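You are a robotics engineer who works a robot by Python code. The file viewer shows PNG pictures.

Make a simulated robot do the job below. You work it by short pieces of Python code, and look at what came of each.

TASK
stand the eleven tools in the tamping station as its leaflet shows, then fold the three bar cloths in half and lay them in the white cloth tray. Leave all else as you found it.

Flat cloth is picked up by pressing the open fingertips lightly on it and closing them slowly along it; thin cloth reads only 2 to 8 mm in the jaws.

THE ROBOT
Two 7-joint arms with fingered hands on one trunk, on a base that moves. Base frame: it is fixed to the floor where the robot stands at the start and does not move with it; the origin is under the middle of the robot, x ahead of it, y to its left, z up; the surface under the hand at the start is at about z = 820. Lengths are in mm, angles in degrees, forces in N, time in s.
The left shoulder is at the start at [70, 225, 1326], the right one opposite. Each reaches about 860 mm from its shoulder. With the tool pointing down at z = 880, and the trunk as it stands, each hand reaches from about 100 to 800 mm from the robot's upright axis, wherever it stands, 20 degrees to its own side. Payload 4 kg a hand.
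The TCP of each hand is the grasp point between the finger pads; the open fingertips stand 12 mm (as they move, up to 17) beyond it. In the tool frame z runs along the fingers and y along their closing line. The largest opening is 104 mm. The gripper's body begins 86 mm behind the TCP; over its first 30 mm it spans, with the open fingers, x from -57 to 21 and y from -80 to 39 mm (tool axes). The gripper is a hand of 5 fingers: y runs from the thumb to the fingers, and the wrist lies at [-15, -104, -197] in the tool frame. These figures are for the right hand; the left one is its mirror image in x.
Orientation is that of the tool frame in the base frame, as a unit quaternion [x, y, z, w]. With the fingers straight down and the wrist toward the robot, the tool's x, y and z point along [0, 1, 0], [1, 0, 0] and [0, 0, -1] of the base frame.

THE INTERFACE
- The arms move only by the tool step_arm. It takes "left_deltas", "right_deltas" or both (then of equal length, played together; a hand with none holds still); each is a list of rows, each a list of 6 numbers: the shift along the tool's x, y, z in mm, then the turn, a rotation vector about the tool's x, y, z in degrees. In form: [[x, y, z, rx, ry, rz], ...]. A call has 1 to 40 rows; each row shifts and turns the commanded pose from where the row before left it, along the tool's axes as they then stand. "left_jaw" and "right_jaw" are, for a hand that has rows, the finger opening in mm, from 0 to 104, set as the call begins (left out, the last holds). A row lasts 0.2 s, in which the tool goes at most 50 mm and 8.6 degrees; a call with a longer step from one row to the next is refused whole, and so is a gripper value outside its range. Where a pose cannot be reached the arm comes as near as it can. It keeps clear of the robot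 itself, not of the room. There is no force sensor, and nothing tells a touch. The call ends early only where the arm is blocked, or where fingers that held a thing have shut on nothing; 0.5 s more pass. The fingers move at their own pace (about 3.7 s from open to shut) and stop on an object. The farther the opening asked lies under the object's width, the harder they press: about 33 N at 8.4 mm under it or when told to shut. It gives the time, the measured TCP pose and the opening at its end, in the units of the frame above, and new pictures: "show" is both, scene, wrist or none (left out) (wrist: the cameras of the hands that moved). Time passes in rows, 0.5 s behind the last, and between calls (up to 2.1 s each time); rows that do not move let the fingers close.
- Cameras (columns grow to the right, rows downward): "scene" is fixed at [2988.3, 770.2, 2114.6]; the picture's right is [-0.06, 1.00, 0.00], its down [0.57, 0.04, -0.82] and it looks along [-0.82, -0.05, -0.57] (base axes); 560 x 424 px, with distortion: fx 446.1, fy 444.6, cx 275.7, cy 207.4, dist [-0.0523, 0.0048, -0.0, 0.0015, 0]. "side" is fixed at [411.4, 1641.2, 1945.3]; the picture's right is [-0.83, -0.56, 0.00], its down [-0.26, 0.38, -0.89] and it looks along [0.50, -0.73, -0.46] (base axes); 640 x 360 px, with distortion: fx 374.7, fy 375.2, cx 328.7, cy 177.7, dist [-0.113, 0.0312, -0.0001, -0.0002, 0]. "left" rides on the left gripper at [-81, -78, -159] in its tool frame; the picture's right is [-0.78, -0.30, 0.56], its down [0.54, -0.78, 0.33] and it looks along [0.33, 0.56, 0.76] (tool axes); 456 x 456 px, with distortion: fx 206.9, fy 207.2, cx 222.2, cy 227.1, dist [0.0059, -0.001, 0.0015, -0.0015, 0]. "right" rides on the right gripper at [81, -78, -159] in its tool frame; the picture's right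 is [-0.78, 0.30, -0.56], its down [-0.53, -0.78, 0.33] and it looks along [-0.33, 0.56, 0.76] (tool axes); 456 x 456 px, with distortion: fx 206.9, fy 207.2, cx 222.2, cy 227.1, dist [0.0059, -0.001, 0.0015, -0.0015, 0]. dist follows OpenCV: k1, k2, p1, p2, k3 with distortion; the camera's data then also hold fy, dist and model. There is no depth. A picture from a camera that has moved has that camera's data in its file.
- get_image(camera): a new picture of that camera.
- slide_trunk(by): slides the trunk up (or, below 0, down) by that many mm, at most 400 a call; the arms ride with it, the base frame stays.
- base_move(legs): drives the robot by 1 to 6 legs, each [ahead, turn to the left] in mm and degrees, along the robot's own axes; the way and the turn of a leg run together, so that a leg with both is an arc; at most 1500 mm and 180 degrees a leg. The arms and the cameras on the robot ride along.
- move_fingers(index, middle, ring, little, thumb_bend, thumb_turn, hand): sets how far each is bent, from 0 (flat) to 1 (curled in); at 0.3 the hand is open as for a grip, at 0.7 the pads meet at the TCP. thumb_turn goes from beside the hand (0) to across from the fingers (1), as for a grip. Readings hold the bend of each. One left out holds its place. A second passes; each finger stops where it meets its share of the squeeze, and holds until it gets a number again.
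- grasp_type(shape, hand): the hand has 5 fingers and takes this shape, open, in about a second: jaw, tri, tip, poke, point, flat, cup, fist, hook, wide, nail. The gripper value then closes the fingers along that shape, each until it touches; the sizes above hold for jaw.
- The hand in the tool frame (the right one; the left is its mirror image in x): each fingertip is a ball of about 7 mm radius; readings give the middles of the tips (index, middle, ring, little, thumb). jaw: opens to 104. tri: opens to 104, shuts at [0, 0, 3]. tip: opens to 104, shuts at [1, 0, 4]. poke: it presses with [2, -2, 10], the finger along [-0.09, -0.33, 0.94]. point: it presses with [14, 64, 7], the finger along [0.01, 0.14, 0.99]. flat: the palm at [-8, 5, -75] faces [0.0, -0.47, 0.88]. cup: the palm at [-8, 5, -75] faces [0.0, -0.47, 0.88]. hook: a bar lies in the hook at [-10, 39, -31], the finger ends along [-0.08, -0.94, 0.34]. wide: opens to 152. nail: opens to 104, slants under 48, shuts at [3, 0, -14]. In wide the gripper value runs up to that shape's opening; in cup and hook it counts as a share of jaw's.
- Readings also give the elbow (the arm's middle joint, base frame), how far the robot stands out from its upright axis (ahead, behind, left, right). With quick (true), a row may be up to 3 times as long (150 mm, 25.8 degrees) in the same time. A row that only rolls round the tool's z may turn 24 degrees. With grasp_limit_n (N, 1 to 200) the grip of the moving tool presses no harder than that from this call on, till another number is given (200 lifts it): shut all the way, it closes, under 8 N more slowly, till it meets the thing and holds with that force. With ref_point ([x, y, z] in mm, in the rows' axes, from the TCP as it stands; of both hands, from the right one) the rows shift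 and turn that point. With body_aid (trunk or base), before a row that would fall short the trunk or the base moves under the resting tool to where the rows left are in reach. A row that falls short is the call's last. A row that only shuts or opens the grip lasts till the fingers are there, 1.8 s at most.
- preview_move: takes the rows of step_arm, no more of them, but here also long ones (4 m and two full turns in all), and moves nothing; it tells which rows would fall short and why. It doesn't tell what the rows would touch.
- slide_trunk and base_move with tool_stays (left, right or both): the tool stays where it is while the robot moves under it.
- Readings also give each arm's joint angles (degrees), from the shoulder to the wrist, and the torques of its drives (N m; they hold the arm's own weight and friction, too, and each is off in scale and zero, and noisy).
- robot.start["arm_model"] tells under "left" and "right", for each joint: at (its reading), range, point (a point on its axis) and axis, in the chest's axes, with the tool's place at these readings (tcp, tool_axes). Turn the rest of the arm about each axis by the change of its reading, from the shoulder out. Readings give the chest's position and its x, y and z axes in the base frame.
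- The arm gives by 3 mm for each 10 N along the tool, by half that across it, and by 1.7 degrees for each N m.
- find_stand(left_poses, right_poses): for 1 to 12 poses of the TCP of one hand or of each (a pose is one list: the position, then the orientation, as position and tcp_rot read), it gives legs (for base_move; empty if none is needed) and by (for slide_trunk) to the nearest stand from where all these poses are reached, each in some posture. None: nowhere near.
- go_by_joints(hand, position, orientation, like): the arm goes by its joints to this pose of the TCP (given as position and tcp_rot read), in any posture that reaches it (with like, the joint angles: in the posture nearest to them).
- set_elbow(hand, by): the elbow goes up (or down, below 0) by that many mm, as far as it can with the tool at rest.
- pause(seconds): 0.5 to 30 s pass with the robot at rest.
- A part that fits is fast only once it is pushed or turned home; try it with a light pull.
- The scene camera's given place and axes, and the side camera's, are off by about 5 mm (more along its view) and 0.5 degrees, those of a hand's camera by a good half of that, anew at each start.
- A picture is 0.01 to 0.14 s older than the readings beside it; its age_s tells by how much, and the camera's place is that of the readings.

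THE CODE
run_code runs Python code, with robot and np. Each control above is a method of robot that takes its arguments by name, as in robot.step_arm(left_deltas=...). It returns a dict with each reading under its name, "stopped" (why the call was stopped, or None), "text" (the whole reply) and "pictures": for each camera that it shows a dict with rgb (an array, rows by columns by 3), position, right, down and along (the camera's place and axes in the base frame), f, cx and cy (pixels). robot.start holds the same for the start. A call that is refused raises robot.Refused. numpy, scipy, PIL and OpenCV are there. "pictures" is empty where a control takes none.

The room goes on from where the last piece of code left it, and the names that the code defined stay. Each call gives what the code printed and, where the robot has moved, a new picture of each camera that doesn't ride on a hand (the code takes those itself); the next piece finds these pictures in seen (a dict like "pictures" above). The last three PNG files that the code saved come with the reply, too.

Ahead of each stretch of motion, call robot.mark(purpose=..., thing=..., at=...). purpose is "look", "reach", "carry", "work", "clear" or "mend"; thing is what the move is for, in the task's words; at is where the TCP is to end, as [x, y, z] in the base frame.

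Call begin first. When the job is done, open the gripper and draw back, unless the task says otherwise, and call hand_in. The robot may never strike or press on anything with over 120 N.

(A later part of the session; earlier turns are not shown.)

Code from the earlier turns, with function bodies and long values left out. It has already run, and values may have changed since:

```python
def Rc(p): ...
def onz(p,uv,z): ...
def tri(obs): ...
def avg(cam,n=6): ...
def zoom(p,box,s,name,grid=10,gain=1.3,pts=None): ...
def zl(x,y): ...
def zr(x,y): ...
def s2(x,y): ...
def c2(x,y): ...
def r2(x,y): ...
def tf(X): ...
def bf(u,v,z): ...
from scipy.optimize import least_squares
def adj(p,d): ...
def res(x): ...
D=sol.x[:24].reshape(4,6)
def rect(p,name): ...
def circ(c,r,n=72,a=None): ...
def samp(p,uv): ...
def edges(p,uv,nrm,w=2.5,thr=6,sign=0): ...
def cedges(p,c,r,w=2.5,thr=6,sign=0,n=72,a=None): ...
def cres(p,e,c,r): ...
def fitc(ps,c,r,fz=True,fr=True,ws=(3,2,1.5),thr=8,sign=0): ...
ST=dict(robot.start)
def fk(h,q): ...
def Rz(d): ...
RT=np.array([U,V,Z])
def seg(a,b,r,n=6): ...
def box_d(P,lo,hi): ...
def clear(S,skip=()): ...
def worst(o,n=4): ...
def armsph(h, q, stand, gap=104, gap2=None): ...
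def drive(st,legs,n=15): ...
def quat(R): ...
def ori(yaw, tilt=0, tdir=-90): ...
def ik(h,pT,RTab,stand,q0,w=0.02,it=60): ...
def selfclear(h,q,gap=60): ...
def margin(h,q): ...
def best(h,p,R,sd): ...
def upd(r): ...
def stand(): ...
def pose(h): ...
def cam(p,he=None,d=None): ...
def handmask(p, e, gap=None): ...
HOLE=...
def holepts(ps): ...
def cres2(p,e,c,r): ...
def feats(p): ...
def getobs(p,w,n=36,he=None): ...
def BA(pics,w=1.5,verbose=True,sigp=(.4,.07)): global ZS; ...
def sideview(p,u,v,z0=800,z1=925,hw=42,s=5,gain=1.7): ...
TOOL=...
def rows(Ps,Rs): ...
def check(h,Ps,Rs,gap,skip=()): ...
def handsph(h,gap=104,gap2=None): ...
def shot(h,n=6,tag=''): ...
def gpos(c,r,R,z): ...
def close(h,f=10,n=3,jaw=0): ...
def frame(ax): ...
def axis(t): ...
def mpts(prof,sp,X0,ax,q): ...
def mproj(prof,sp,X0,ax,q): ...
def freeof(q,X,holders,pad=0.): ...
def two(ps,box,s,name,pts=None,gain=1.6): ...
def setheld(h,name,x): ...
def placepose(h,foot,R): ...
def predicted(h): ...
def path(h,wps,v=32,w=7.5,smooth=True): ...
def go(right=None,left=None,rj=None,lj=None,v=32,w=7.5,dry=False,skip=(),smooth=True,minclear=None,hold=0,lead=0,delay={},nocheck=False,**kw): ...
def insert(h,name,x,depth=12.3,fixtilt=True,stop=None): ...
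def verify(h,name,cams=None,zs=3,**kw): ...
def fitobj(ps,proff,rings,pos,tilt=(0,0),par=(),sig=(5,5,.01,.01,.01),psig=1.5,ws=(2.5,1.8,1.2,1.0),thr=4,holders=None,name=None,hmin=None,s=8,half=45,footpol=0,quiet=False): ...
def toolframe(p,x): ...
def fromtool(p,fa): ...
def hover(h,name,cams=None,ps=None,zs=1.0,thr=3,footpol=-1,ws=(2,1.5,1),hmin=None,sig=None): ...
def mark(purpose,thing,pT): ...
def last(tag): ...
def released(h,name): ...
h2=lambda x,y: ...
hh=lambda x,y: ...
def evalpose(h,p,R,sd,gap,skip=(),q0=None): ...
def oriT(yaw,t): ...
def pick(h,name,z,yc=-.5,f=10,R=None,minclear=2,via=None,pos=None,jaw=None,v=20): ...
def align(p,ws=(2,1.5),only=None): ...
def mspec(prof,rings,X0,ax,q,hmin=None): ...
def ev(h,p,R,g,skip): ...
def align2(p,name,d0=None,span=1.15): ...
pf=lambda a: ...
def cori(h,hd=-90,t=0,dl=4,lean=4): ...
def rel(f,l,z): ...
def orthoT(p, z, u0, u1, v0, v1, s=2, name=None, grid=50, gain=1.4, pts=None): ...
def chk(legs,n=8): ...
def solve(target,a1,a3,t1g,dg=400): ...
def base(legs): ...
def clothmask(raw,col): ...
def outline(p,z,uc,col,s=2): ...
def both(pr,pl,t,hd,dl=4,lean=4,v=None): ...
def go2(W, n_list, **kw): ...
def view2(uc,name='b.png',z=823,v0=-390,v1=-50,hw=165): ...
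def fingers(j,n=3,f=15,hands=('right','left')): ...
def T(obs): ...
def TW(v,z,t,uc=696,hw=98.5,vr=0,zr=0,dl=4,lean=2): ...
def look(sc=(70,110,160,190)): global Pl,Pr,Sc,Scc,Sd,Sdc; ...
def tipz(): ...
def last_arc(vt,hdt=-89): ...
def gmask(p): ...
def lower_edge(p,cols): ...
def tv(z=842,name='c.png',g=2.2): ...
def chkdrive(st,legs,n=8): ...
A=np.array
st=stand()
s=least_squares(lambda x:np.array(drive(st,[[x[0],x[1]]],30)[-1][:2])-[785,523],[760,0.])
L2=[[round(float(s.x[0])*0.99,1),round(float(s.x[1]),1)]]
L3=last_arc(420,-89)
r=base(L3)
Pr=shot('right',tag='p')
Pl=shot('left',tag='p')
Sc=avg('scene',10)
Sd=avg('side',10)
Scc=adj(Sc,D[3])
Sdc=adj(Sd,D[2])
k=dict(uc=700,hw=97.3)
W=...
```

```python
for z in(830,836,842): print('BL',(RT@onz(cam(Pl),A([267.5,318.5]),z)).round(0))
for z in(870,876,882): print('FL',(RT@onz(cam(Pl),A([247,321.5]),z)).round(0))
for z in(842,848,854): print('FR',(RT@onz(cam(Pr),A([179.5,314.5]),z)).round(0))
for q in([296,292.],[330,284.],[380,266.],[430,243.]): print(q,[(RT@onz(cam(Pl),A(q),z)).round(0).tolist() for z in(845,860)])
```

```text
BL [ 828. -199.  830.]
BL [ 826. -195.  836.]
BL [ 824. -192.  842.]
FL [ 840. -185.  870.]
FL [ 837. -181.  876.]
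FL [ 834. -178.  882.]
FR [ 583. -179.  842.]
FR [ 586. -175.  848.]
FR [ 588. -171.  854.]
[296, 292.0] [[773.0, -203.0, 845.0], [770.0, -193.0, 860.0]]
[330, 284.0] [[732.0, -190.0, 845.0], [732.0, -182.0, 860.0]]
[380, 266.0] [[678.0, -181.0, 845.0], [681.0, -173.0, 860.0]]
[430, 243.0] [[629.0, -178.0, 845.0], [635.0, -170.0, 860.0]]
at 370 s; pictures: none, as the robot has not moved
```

```python
mark('work','pink bar cloth',[596,-254,872])
def TL(l,r_,t,uc): return both((uc-97.2,r_[0],r_[1]),(uc+97.2,l[0],l[1]),t,-90,4,2)
W=[TL((-175,965),(-168,938),19,699),TL((-188,950),(-171,925),18,696),TL((-200,933),(-186,911),17,693),TL((-241,898),(-224,886),16,693),TL((-274,875),(-253,872),15,693)]
go2(W,[1,1,1,3,2],minclear=10)
look(); tv(846,g=1.8)
```

```text
right rows 10 margin 42 ikerr 0.1 q [43.0, 23.0, -66.0, 72.0, 2.0, -46.0, 66.0] [('pink', 33, 4), ('trayF', 34, 5), ('trayN', 38, 10), ('table', 38, 10), ('purple', 42, 5)]
left rows 10 margin 35 ikerr 0.0 q [68.0, 18.0, -109.0, 62.0, 14.0, -36.0, 94.0] [('table', 41, 10), ('trayFar', 42, 10), ('trayB', 47, 10), ('white', 51, 5), ('post2', 56, 10)]
right at [ 595.6 -253.2  872.7] err [-0.2 -0.2  0.7] rot err [-0.14 -0.09 -0.02] gap 0.0 q [43.0, 23.0, -65.0, 72.0, 2.0, -46.0, 66.0] chest z 1327.3
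left at [ 789.9 -273.4  875.1] err [-0.3  0.6  0.1] rot err [-0.16  0.35 -0.05] gap 3.6 q [68.0, 18.0, -108.0, 63.0, 13.0, -36.0, 94.0] chest z 1327.3
[[10.9, 1.7, 4.5], [-8.9, 10.6, 2.2], [-3.0, -3.9, 2.0]]
[[-6.0, 2.3, 4.1], [10.1, 7.5, 2.1], [2.0, -9.3, 1.9]]
at 373 s; pictures: scene, side, a.png, b.png, c.png
```

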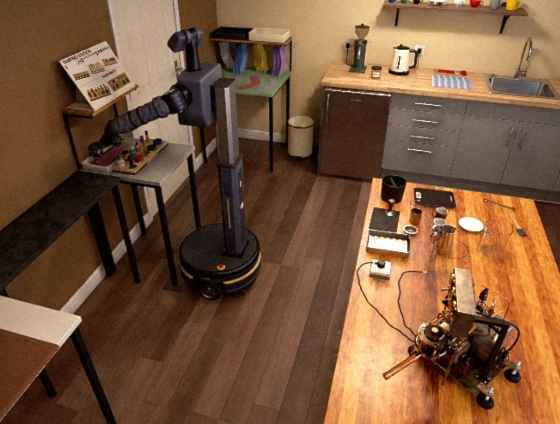

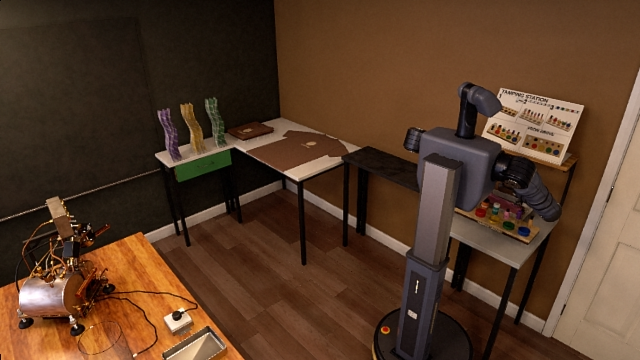

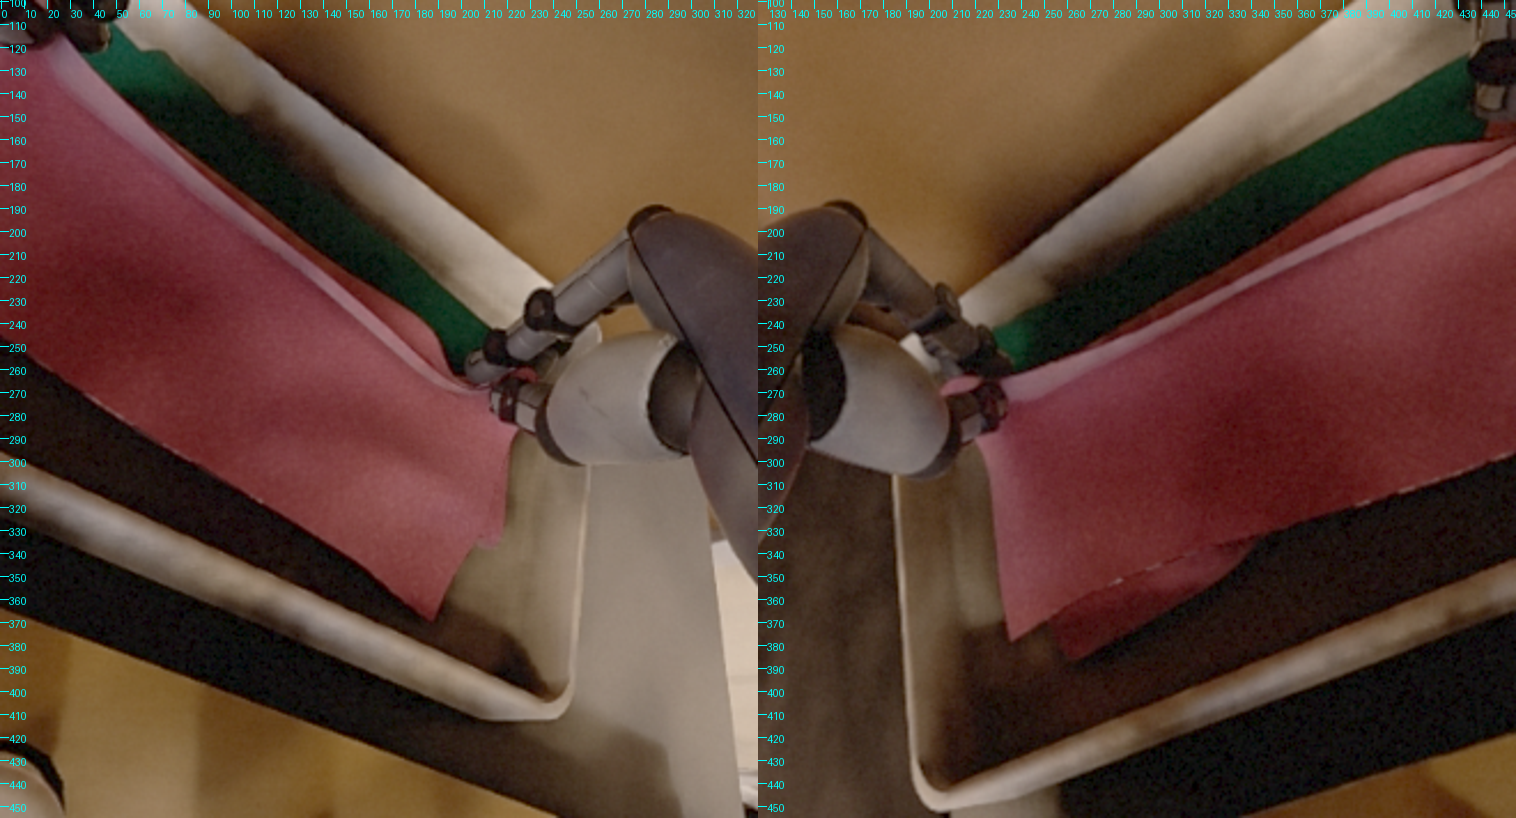

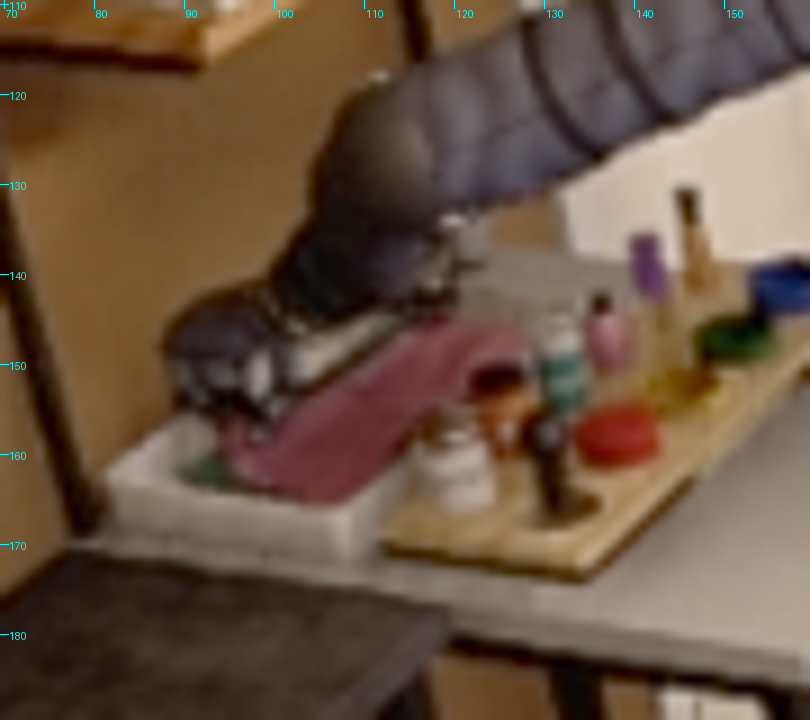

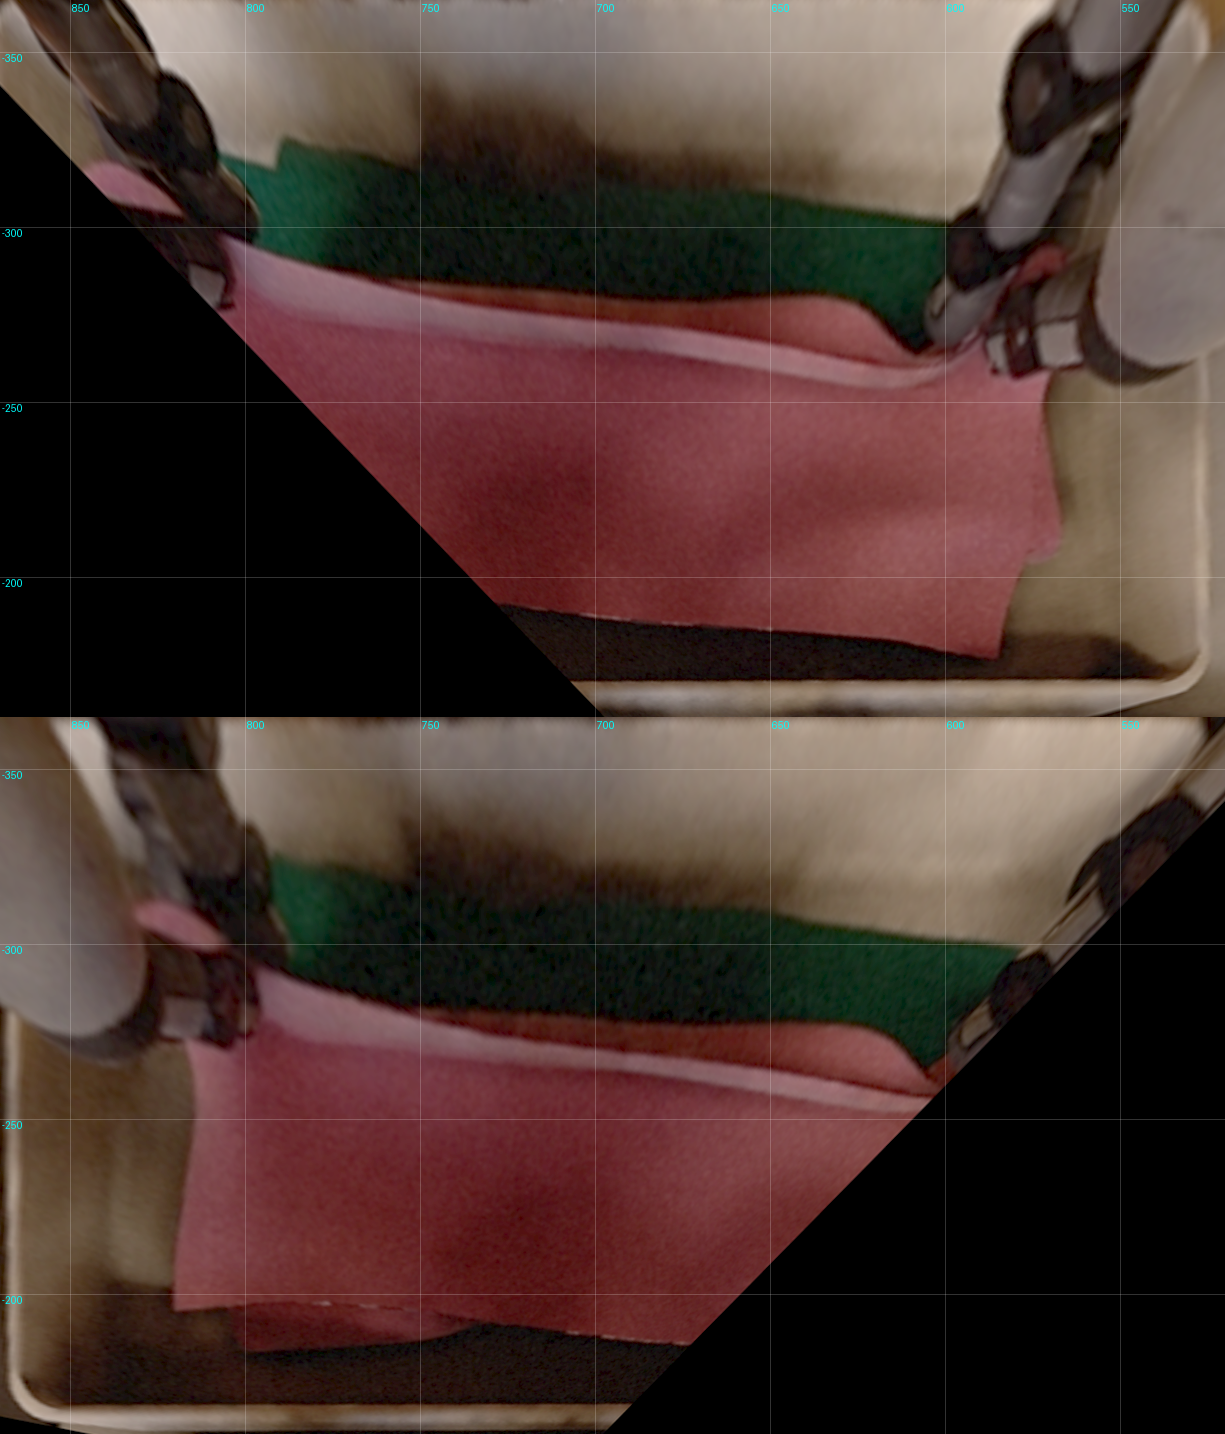

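```python
mark('work','pink bar cloth',[596,-288,866])
go2([TL((-280,867),(-289,866),15,692.5)],[4],minclear=8)
look(); tv(846,g=1.8)
```

```text
right rows 6 margin 34 ikerr 0.0 q [47.0, 18.0, -66.0, 60.0, 5.0, -40.0, 63.0] [('trayB', 32, 6), ('table', 32, 6), ('trayN', 37, 6), ('wall', 43, 6), ('purple', 45, 0)]
left rows 6 margin 32 ikerr 0.0 q [67.0, 16.0, -108.0, 59.0, 14.0, -34.0, 94.0] [('table', 33, 6), ('trayB', 40, 6), ('trayFar', 41, 6), ('post2', 51, 6), ('wall', 52, 6)]
right at [ 595.  -288.7  866.6] err [-0.3  0.3  0.6] rot err [-0.14 -0.09 -0.02] gap 0.0 q [46.0, 18.0, -65.0, 61.0, 4.0, -40.0, 62.0] chest z 1327.3
left at [ 789.3 -279.1  867.6] err [-0.4  0.9  0.6] rot err [-0.16  0.35 -0.05] gap 3.6 q [67.0, 16.0, -108.0, 59.0, 13.0, -34.0, 94.0] chest z 1327.3
[[10.7, 1.5, 3.1], [-8.9, 10.6, 2.2], [-3.0, -3.9, 2.0]]
[[-6.0, 2.3, 4.1], [10.1, 7.5, 2.1], [2.0, -9.3, 1.9]]
at 375 s; pictures: scene, side, a.png, b.png, c.png
```

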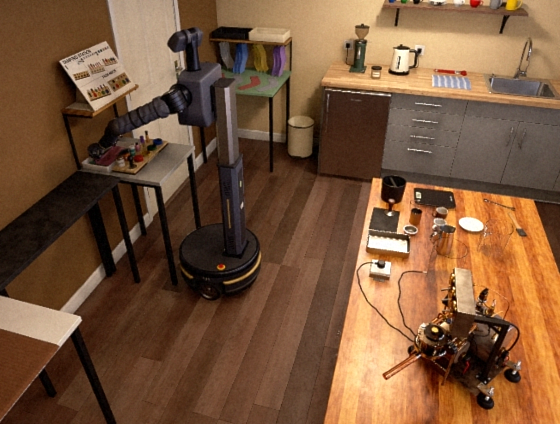

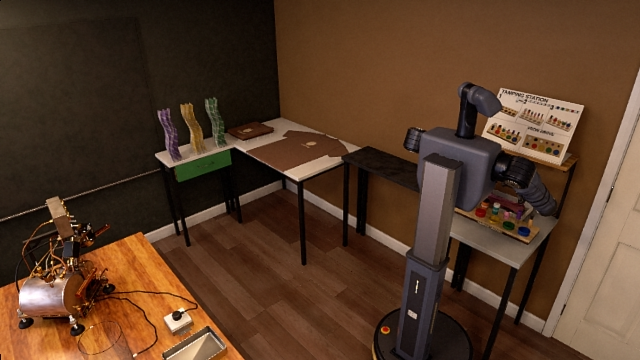

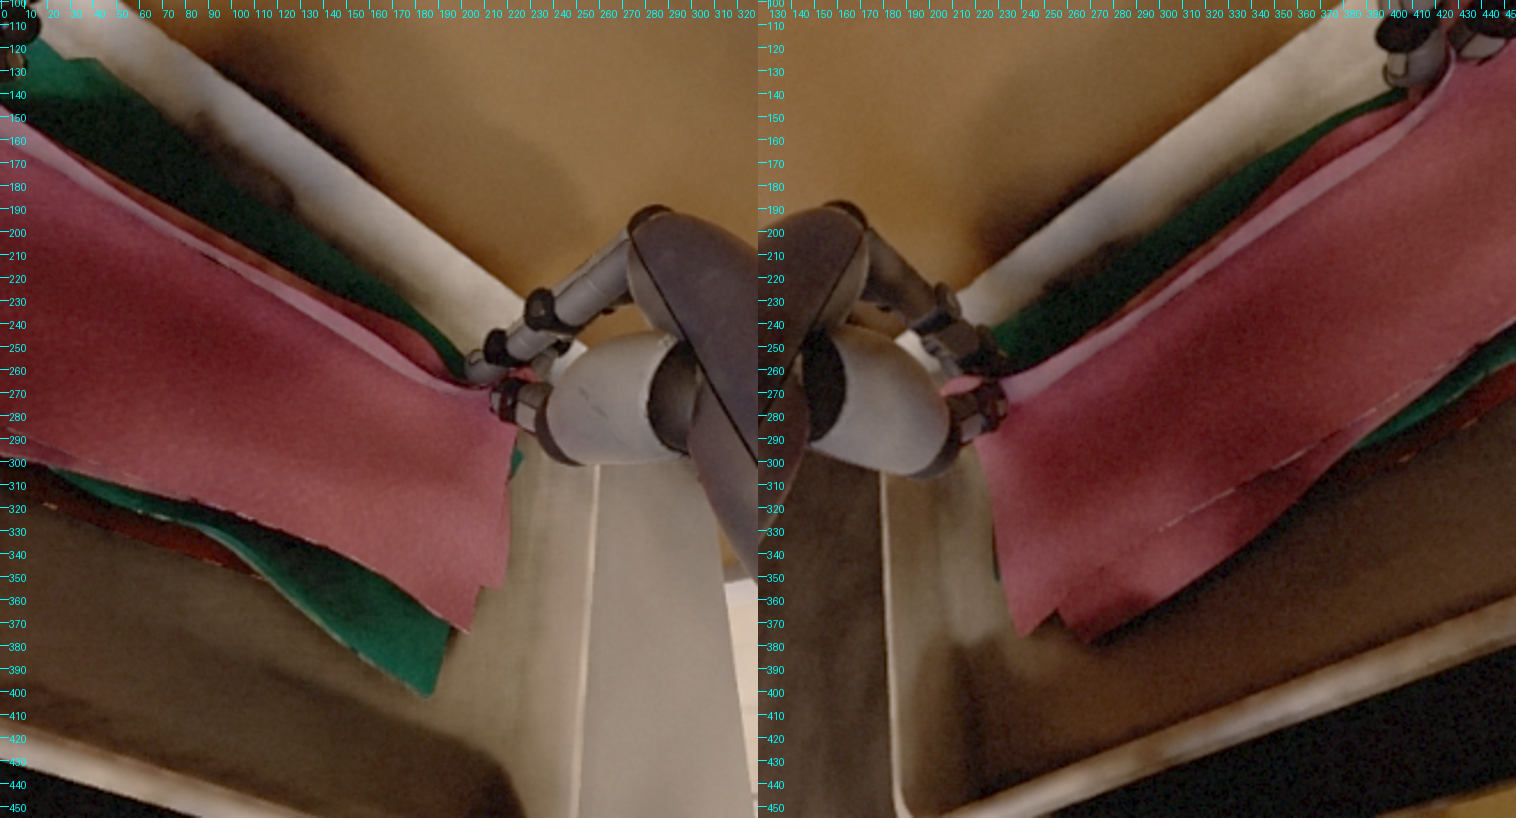

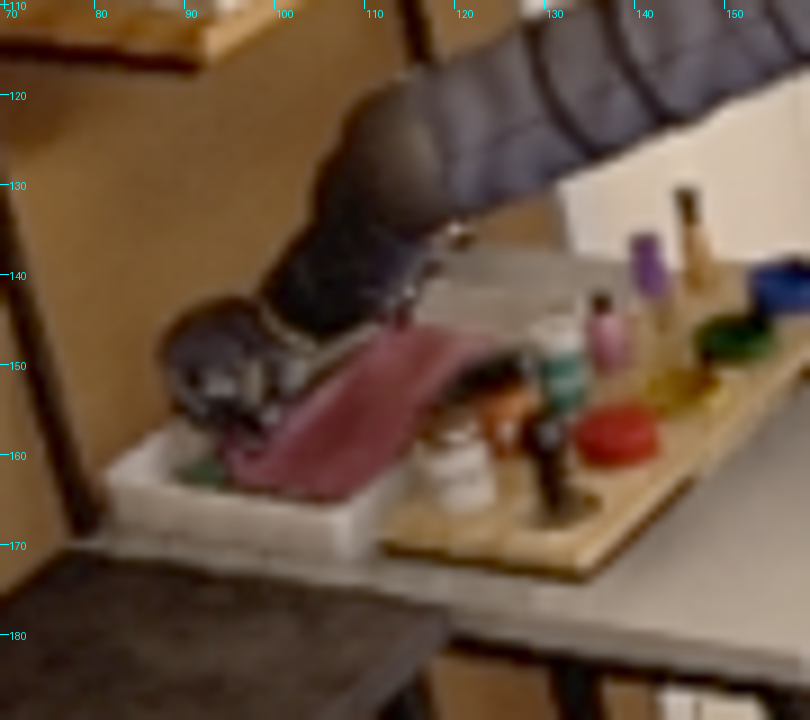

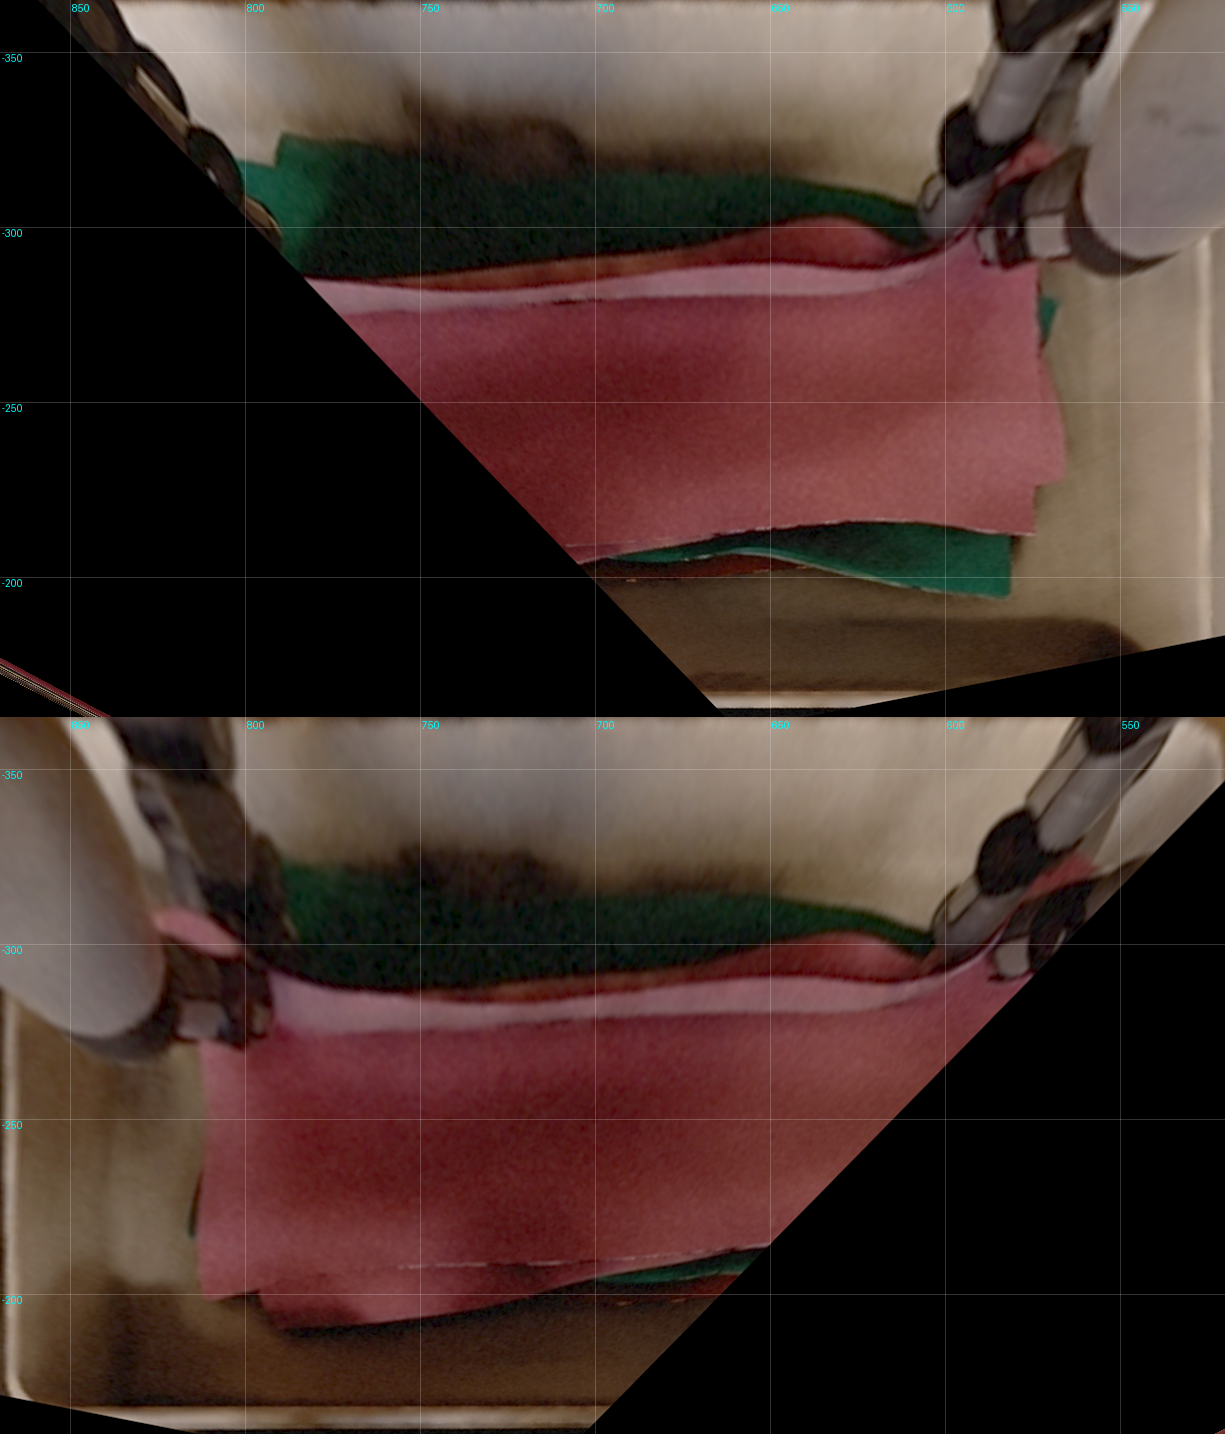

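```python
mark('clear','pink bar cloth',[596,-270,935])
fingers(30,2,15)
W=[TL((-283,895),(-290,895),17,693),TL((-266,935),(-270,935),21,694)]
go2(W,[2,2],minclear=5)
look(); tv(850,g=1.8)
```

```text
right gap 28.7 [[7.4, 22.1, 3.7], [-7.6, 22.1, 3.7], [0.0, -22.6, 3.1]] [ 595.1 -289.   866.6] t 375.7
left gap 28.7 [[-9.2, 22.0, 4.1], [9.1, 22.5, 3.7], [-0.2, -23.8, 3.0]] [ 789.3 -279.4  867.2] t 375.7
right rows 6 margin 34 ikerr 0.0 q [45.0, 25.0, -63.0, 79.0, -1.0, -50.0, 65.0] [('trayB', 19, 0), ('table', 28, 0), ('wall', 37, 0), ('trayN', 38, 0), ('purple', 60, 0)]
left rows 6 margin 32 ikerr 0.0 q [71.0, 24.0, -106.0, 77.0, 7.0, -45.0, 97.0] [('trayB', 28, 0), ('table', 29, 0), ('trayFar', 42, 0), ('wall', 45, 2), ('post2', 51, 2)]
right at [ 595.8 -270.2  934.9] err [-1.  -0.2 -0.1] rot err [ 0.09  0.08 -0.21] gap 29.0 q [45.0, 25.0, -64.0, 80.0, -0.0, -50.0, 66.0] chest z 1327.0
left at [ 790.3 -265.6  935.4] err [-0.9  0.4  0.4] rot err [ 0.28  0.05 -0.15] gap 29.0 q [72.0, 24.0, -106.0, 77.0, 8.0, -45.0, 97.0] chest z 1327.0
[[7.4, 22.1, 3.7], [-7.6, 22.1, 3.7], [0.0, -22.6, 3.1]]
[[-9.2, 22.0, 4.1], [9.1, 22.5, 3.7], [-0.2, -23.8, 3.0]]
at 377 s; pictures: scene, side, a.png, b.png, c.png
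```

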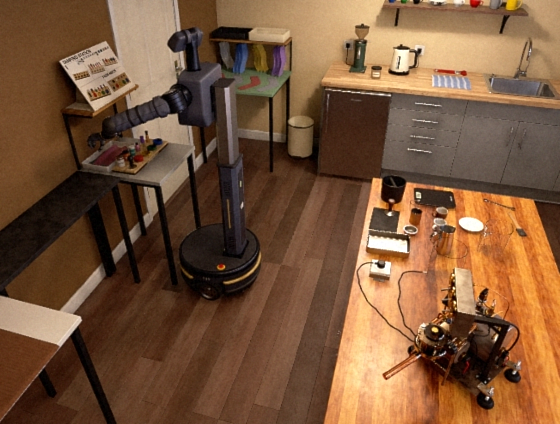

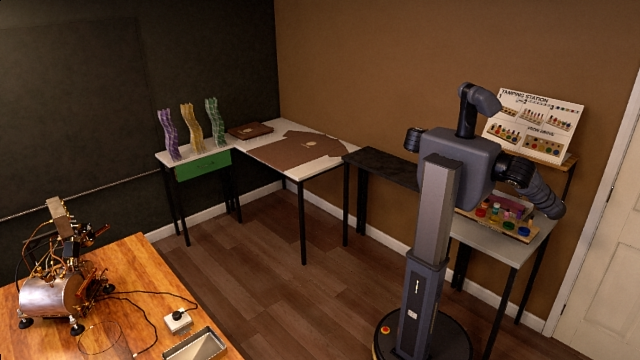

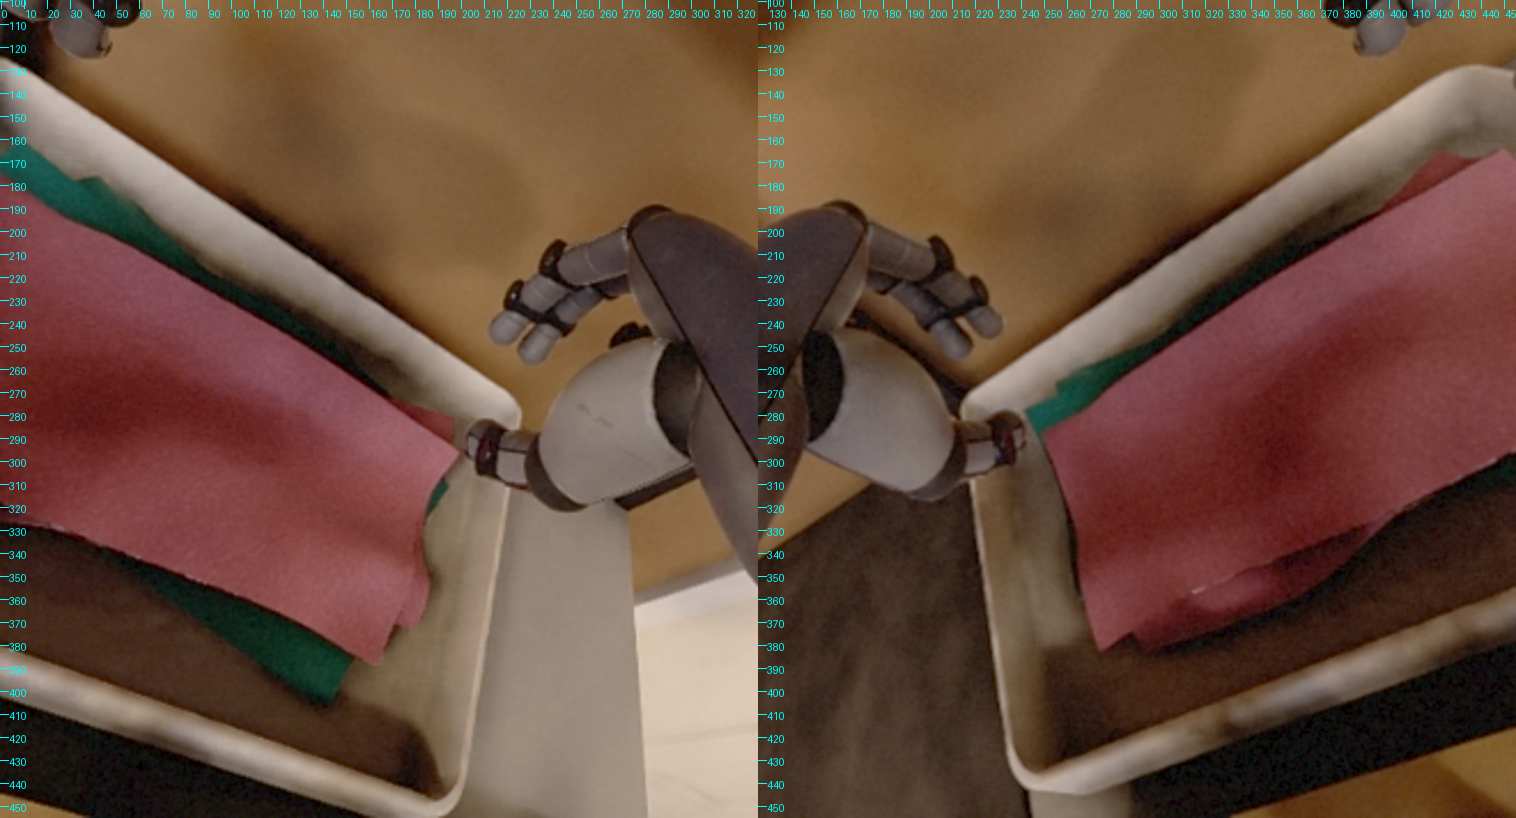

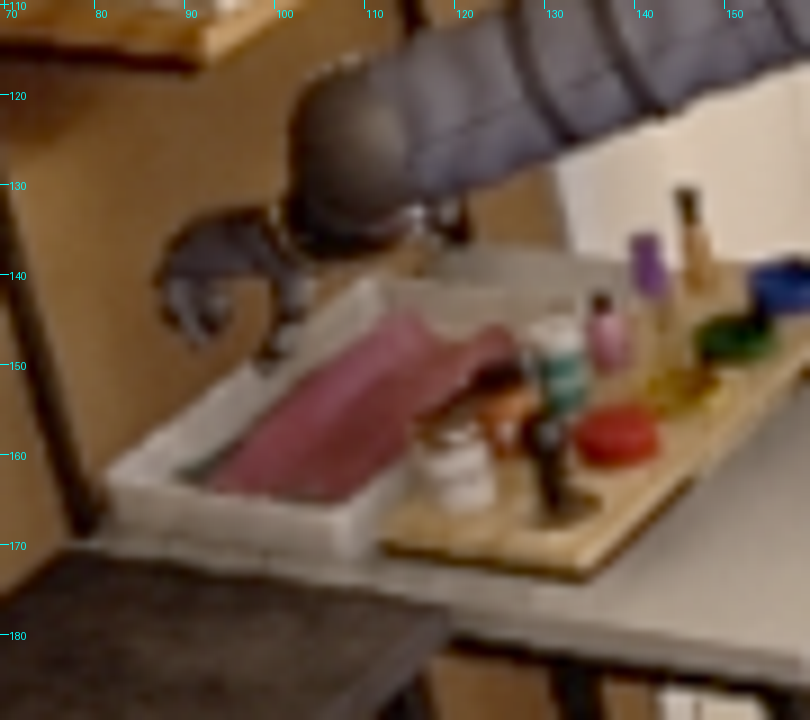

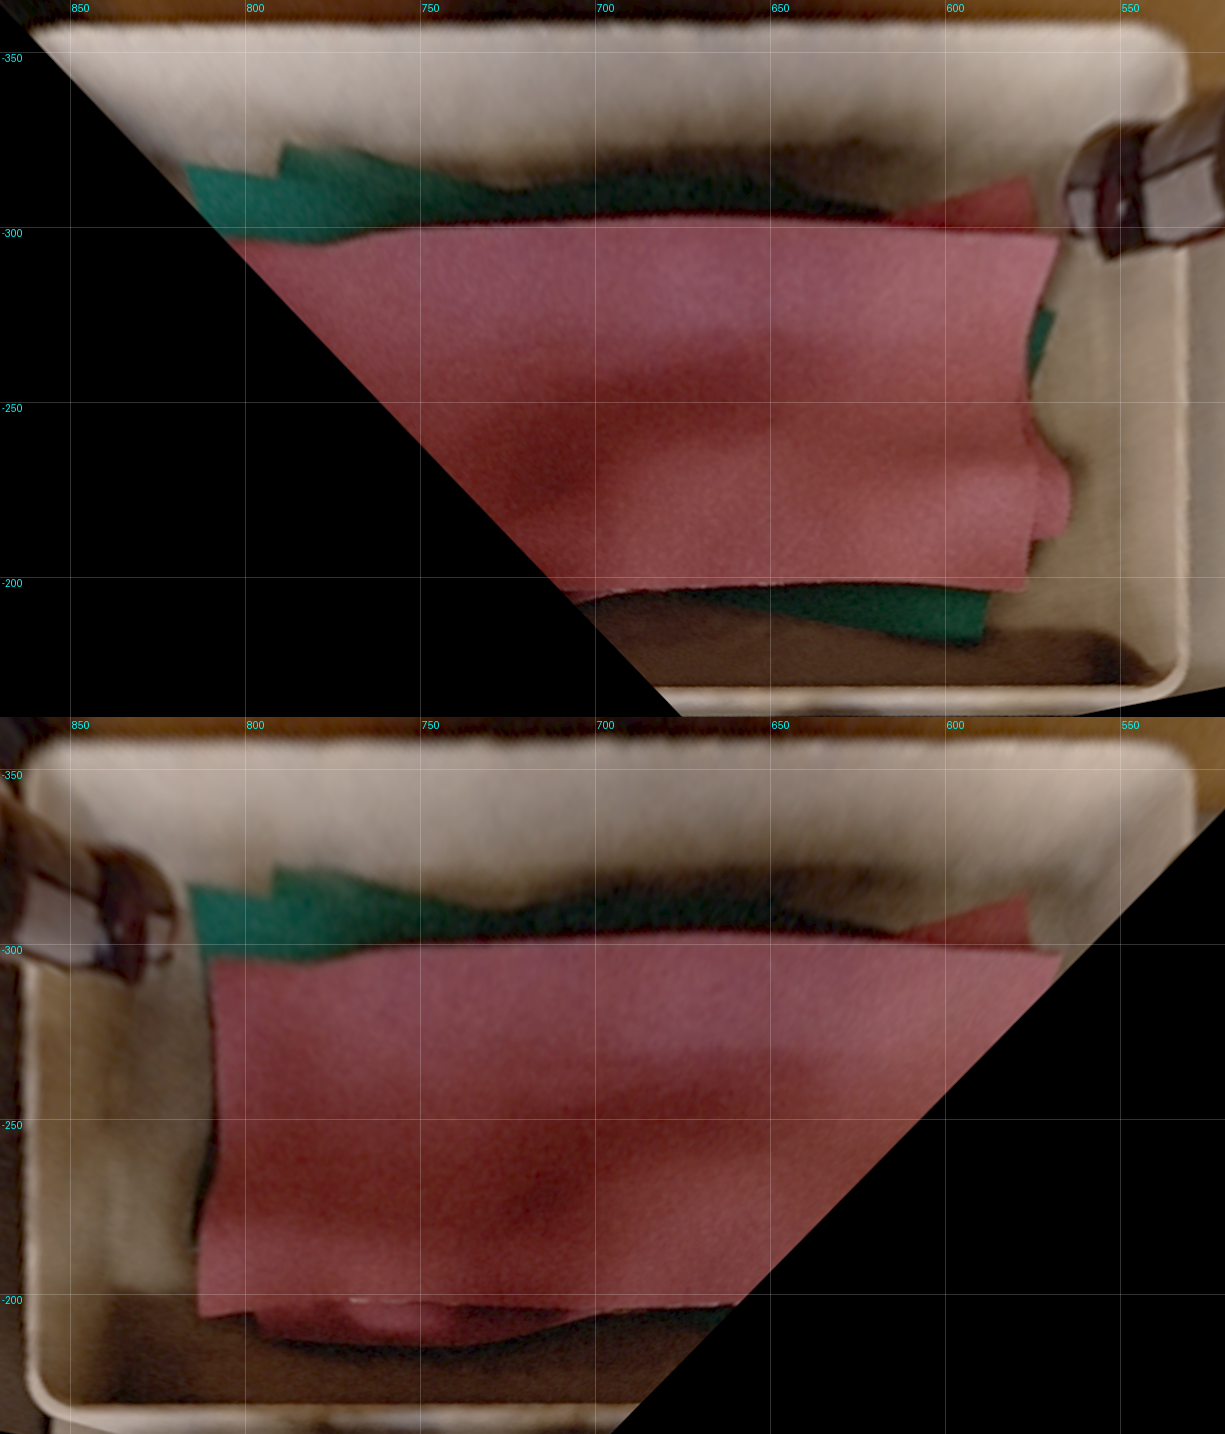

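```python
hd=stand()[2]
mark('clear','pink bar cloth',rel(440,-130,1020))
W=[TW(-190,985,22,uc=696),both(rel(440,-130,1020),rel(440,130,1020),12,hd,4,2)]
go2(W,[3,5],rj=90,lj=90,hold=2,minclear=15)
Pr=shot('right',10,tag='f'); Pl=shot('left',10,tag='f')
two([Pr,Pl],(0,0,456,456),1.7,'a.png',gain=1.6)
tv(848,g=1.8)
Sc=avg('scene',10); Sd=avg('side',10); Scc=adj(Sc,D[3]); Sdc=adj(Sd,D[2])
zoom(Sc,(70,120,180,185),10,'b.png',gain=1.4)
print(HOLE); print(TOOL)
```

```text
right rows 10 margin 7 ikerr 0.0 q [34.0, 46.0, -62.0, 137.0, 6.0, -85.0, 69.0] [('wall', 42, 0), ('pink', 55, 3), ('purple', 56, 4), ('trayF', 64, 1), ('shelf', 64, 0)]
left rows 10 margin 7 ikerr 0.1 q [76.0, 49.0, -109.0, 137.0, 12.0, -80.0, 99.0] [('wall', 46, 0), ('white', 47, 3), ('tamper', 56, 6), ('trayF', 61, 1), ('trayFar', 65, 0)]
right at [ 568.2  -26.9 1019.5] err [-0.5 -0.1 -0.5] rot err [-0.04  0.14 -0.06] gap 89.4 q [34.0, 47.0, -63.0, 137.0, 6.0, -85.0, 70.0] chest z 1327.3
left at [ 828.1  -15.6 1020.5] err [-0.3  0.8  0.5] rot err [-0.08  0.26  0.25] gap 93.4 q [76.0, 49.0, -109.0, 137.0, 12.0, -80.0, 100.0] chest z 1327.3
{'tamper': [np.float64(795.4617725385261), np.float64(-40.855721082839764), np.float64(29.637737965880152)], 'red': [np.float64(715.5323357059823), np.float64(-41.035465817760695), np.float64(28.687186918107237)], 'yellow': [np.float64(635.6543750176063), np.float64(-41.230006289805296), np.float64(30.716679621432874)], 'green': [np.float64(555.730293450337), np.float64(-41.45512156612943), np.float64(30.756679471386324)], 'blue': [np.float64(475.76757193839114), np.float64(-41.67126705503594), np.float64(30.769583030971553)], 'white': [np.float64(795.7184279331265), np.float64(-112.75790196530609), np.float64(22.74509692191193)], 'orange': [np.float64(727.8475201538356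), np.float64(-112.9199551419842), np.float64(19.780121443421017)], 'teal': [np.float64(663.9399236317383), np.float64(-113.07369958426771), np.float64(16.791790356723887)], 'pink': [np.float64(600.9476988809432), np.float64(-113.30535468689975), np.float64(15.33194383178921)], 'purple': [np.float64(539.0012079477804), np.float64(-113.449965456048), np.float64(13.81364741085165)], 'brush': [np.float64(475.9256157555242), np.float64(-113.68705794325513), np.float64(11.341781784626784)]}
{'orange': [np.float64(727.8475201538356), np.float64(-112.9199551419842), np.float64(904.9303884677689), np.float64(19.20222604086438)], 'teal': [np.float64(663.9399236317383), np.float64(-113.07369958426771), np.float64(905.1137601911905), np.float64(16.61837264792212)], 'yellow': [np.float64(635.6543750176063), np.float64(-41.230006289805296), np.float64(858.02), np.float64(29.8)], 'red': [np.float64(715.5323357059823), np.float64(-41.035465817760695), np.float64(872.0570221464492), np.float64(27.99002630440077)], 'purple': [np.float64(539.2253881250299), np.float64(-113.45696498328576), np.float64(916.6726575888212), np.float64(13.128135965851241)], 'brush': [np.float64(476.2678406912331), np.float64(-113.71978746557588), np.float64(922.789557278038), np.float64(10.817402331913295)], 'green': [np.float64(555.730293450337), np.float64(-41.45512156612943), np.float64(863.22), np.float64(29.828847099749034)], 'tamper': [np.float64(795.4617725385261), np.float64(-40.855721082839764), np.float64(915.9430619264905), np.float64(29.02034160973)], 'pink': [np.float64(601.1328972537729), np.float64(-113.31257632298757), np.float64(899.4942154456941), np.float64(14.455172785475867)], 'white': [np.float64(795.7184279331265), np.float64(-112.75790196530609), np.float64(901.8239605462051), np.float64(22.737757466267528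)], 'blue': [np.float64(475.76757193839114), np.float64(-41.67126705503594), np.float64(868.6), np.float64(29.95)]}
at 380 s; pictures: scene, side, a.png, c.png, b.png
```

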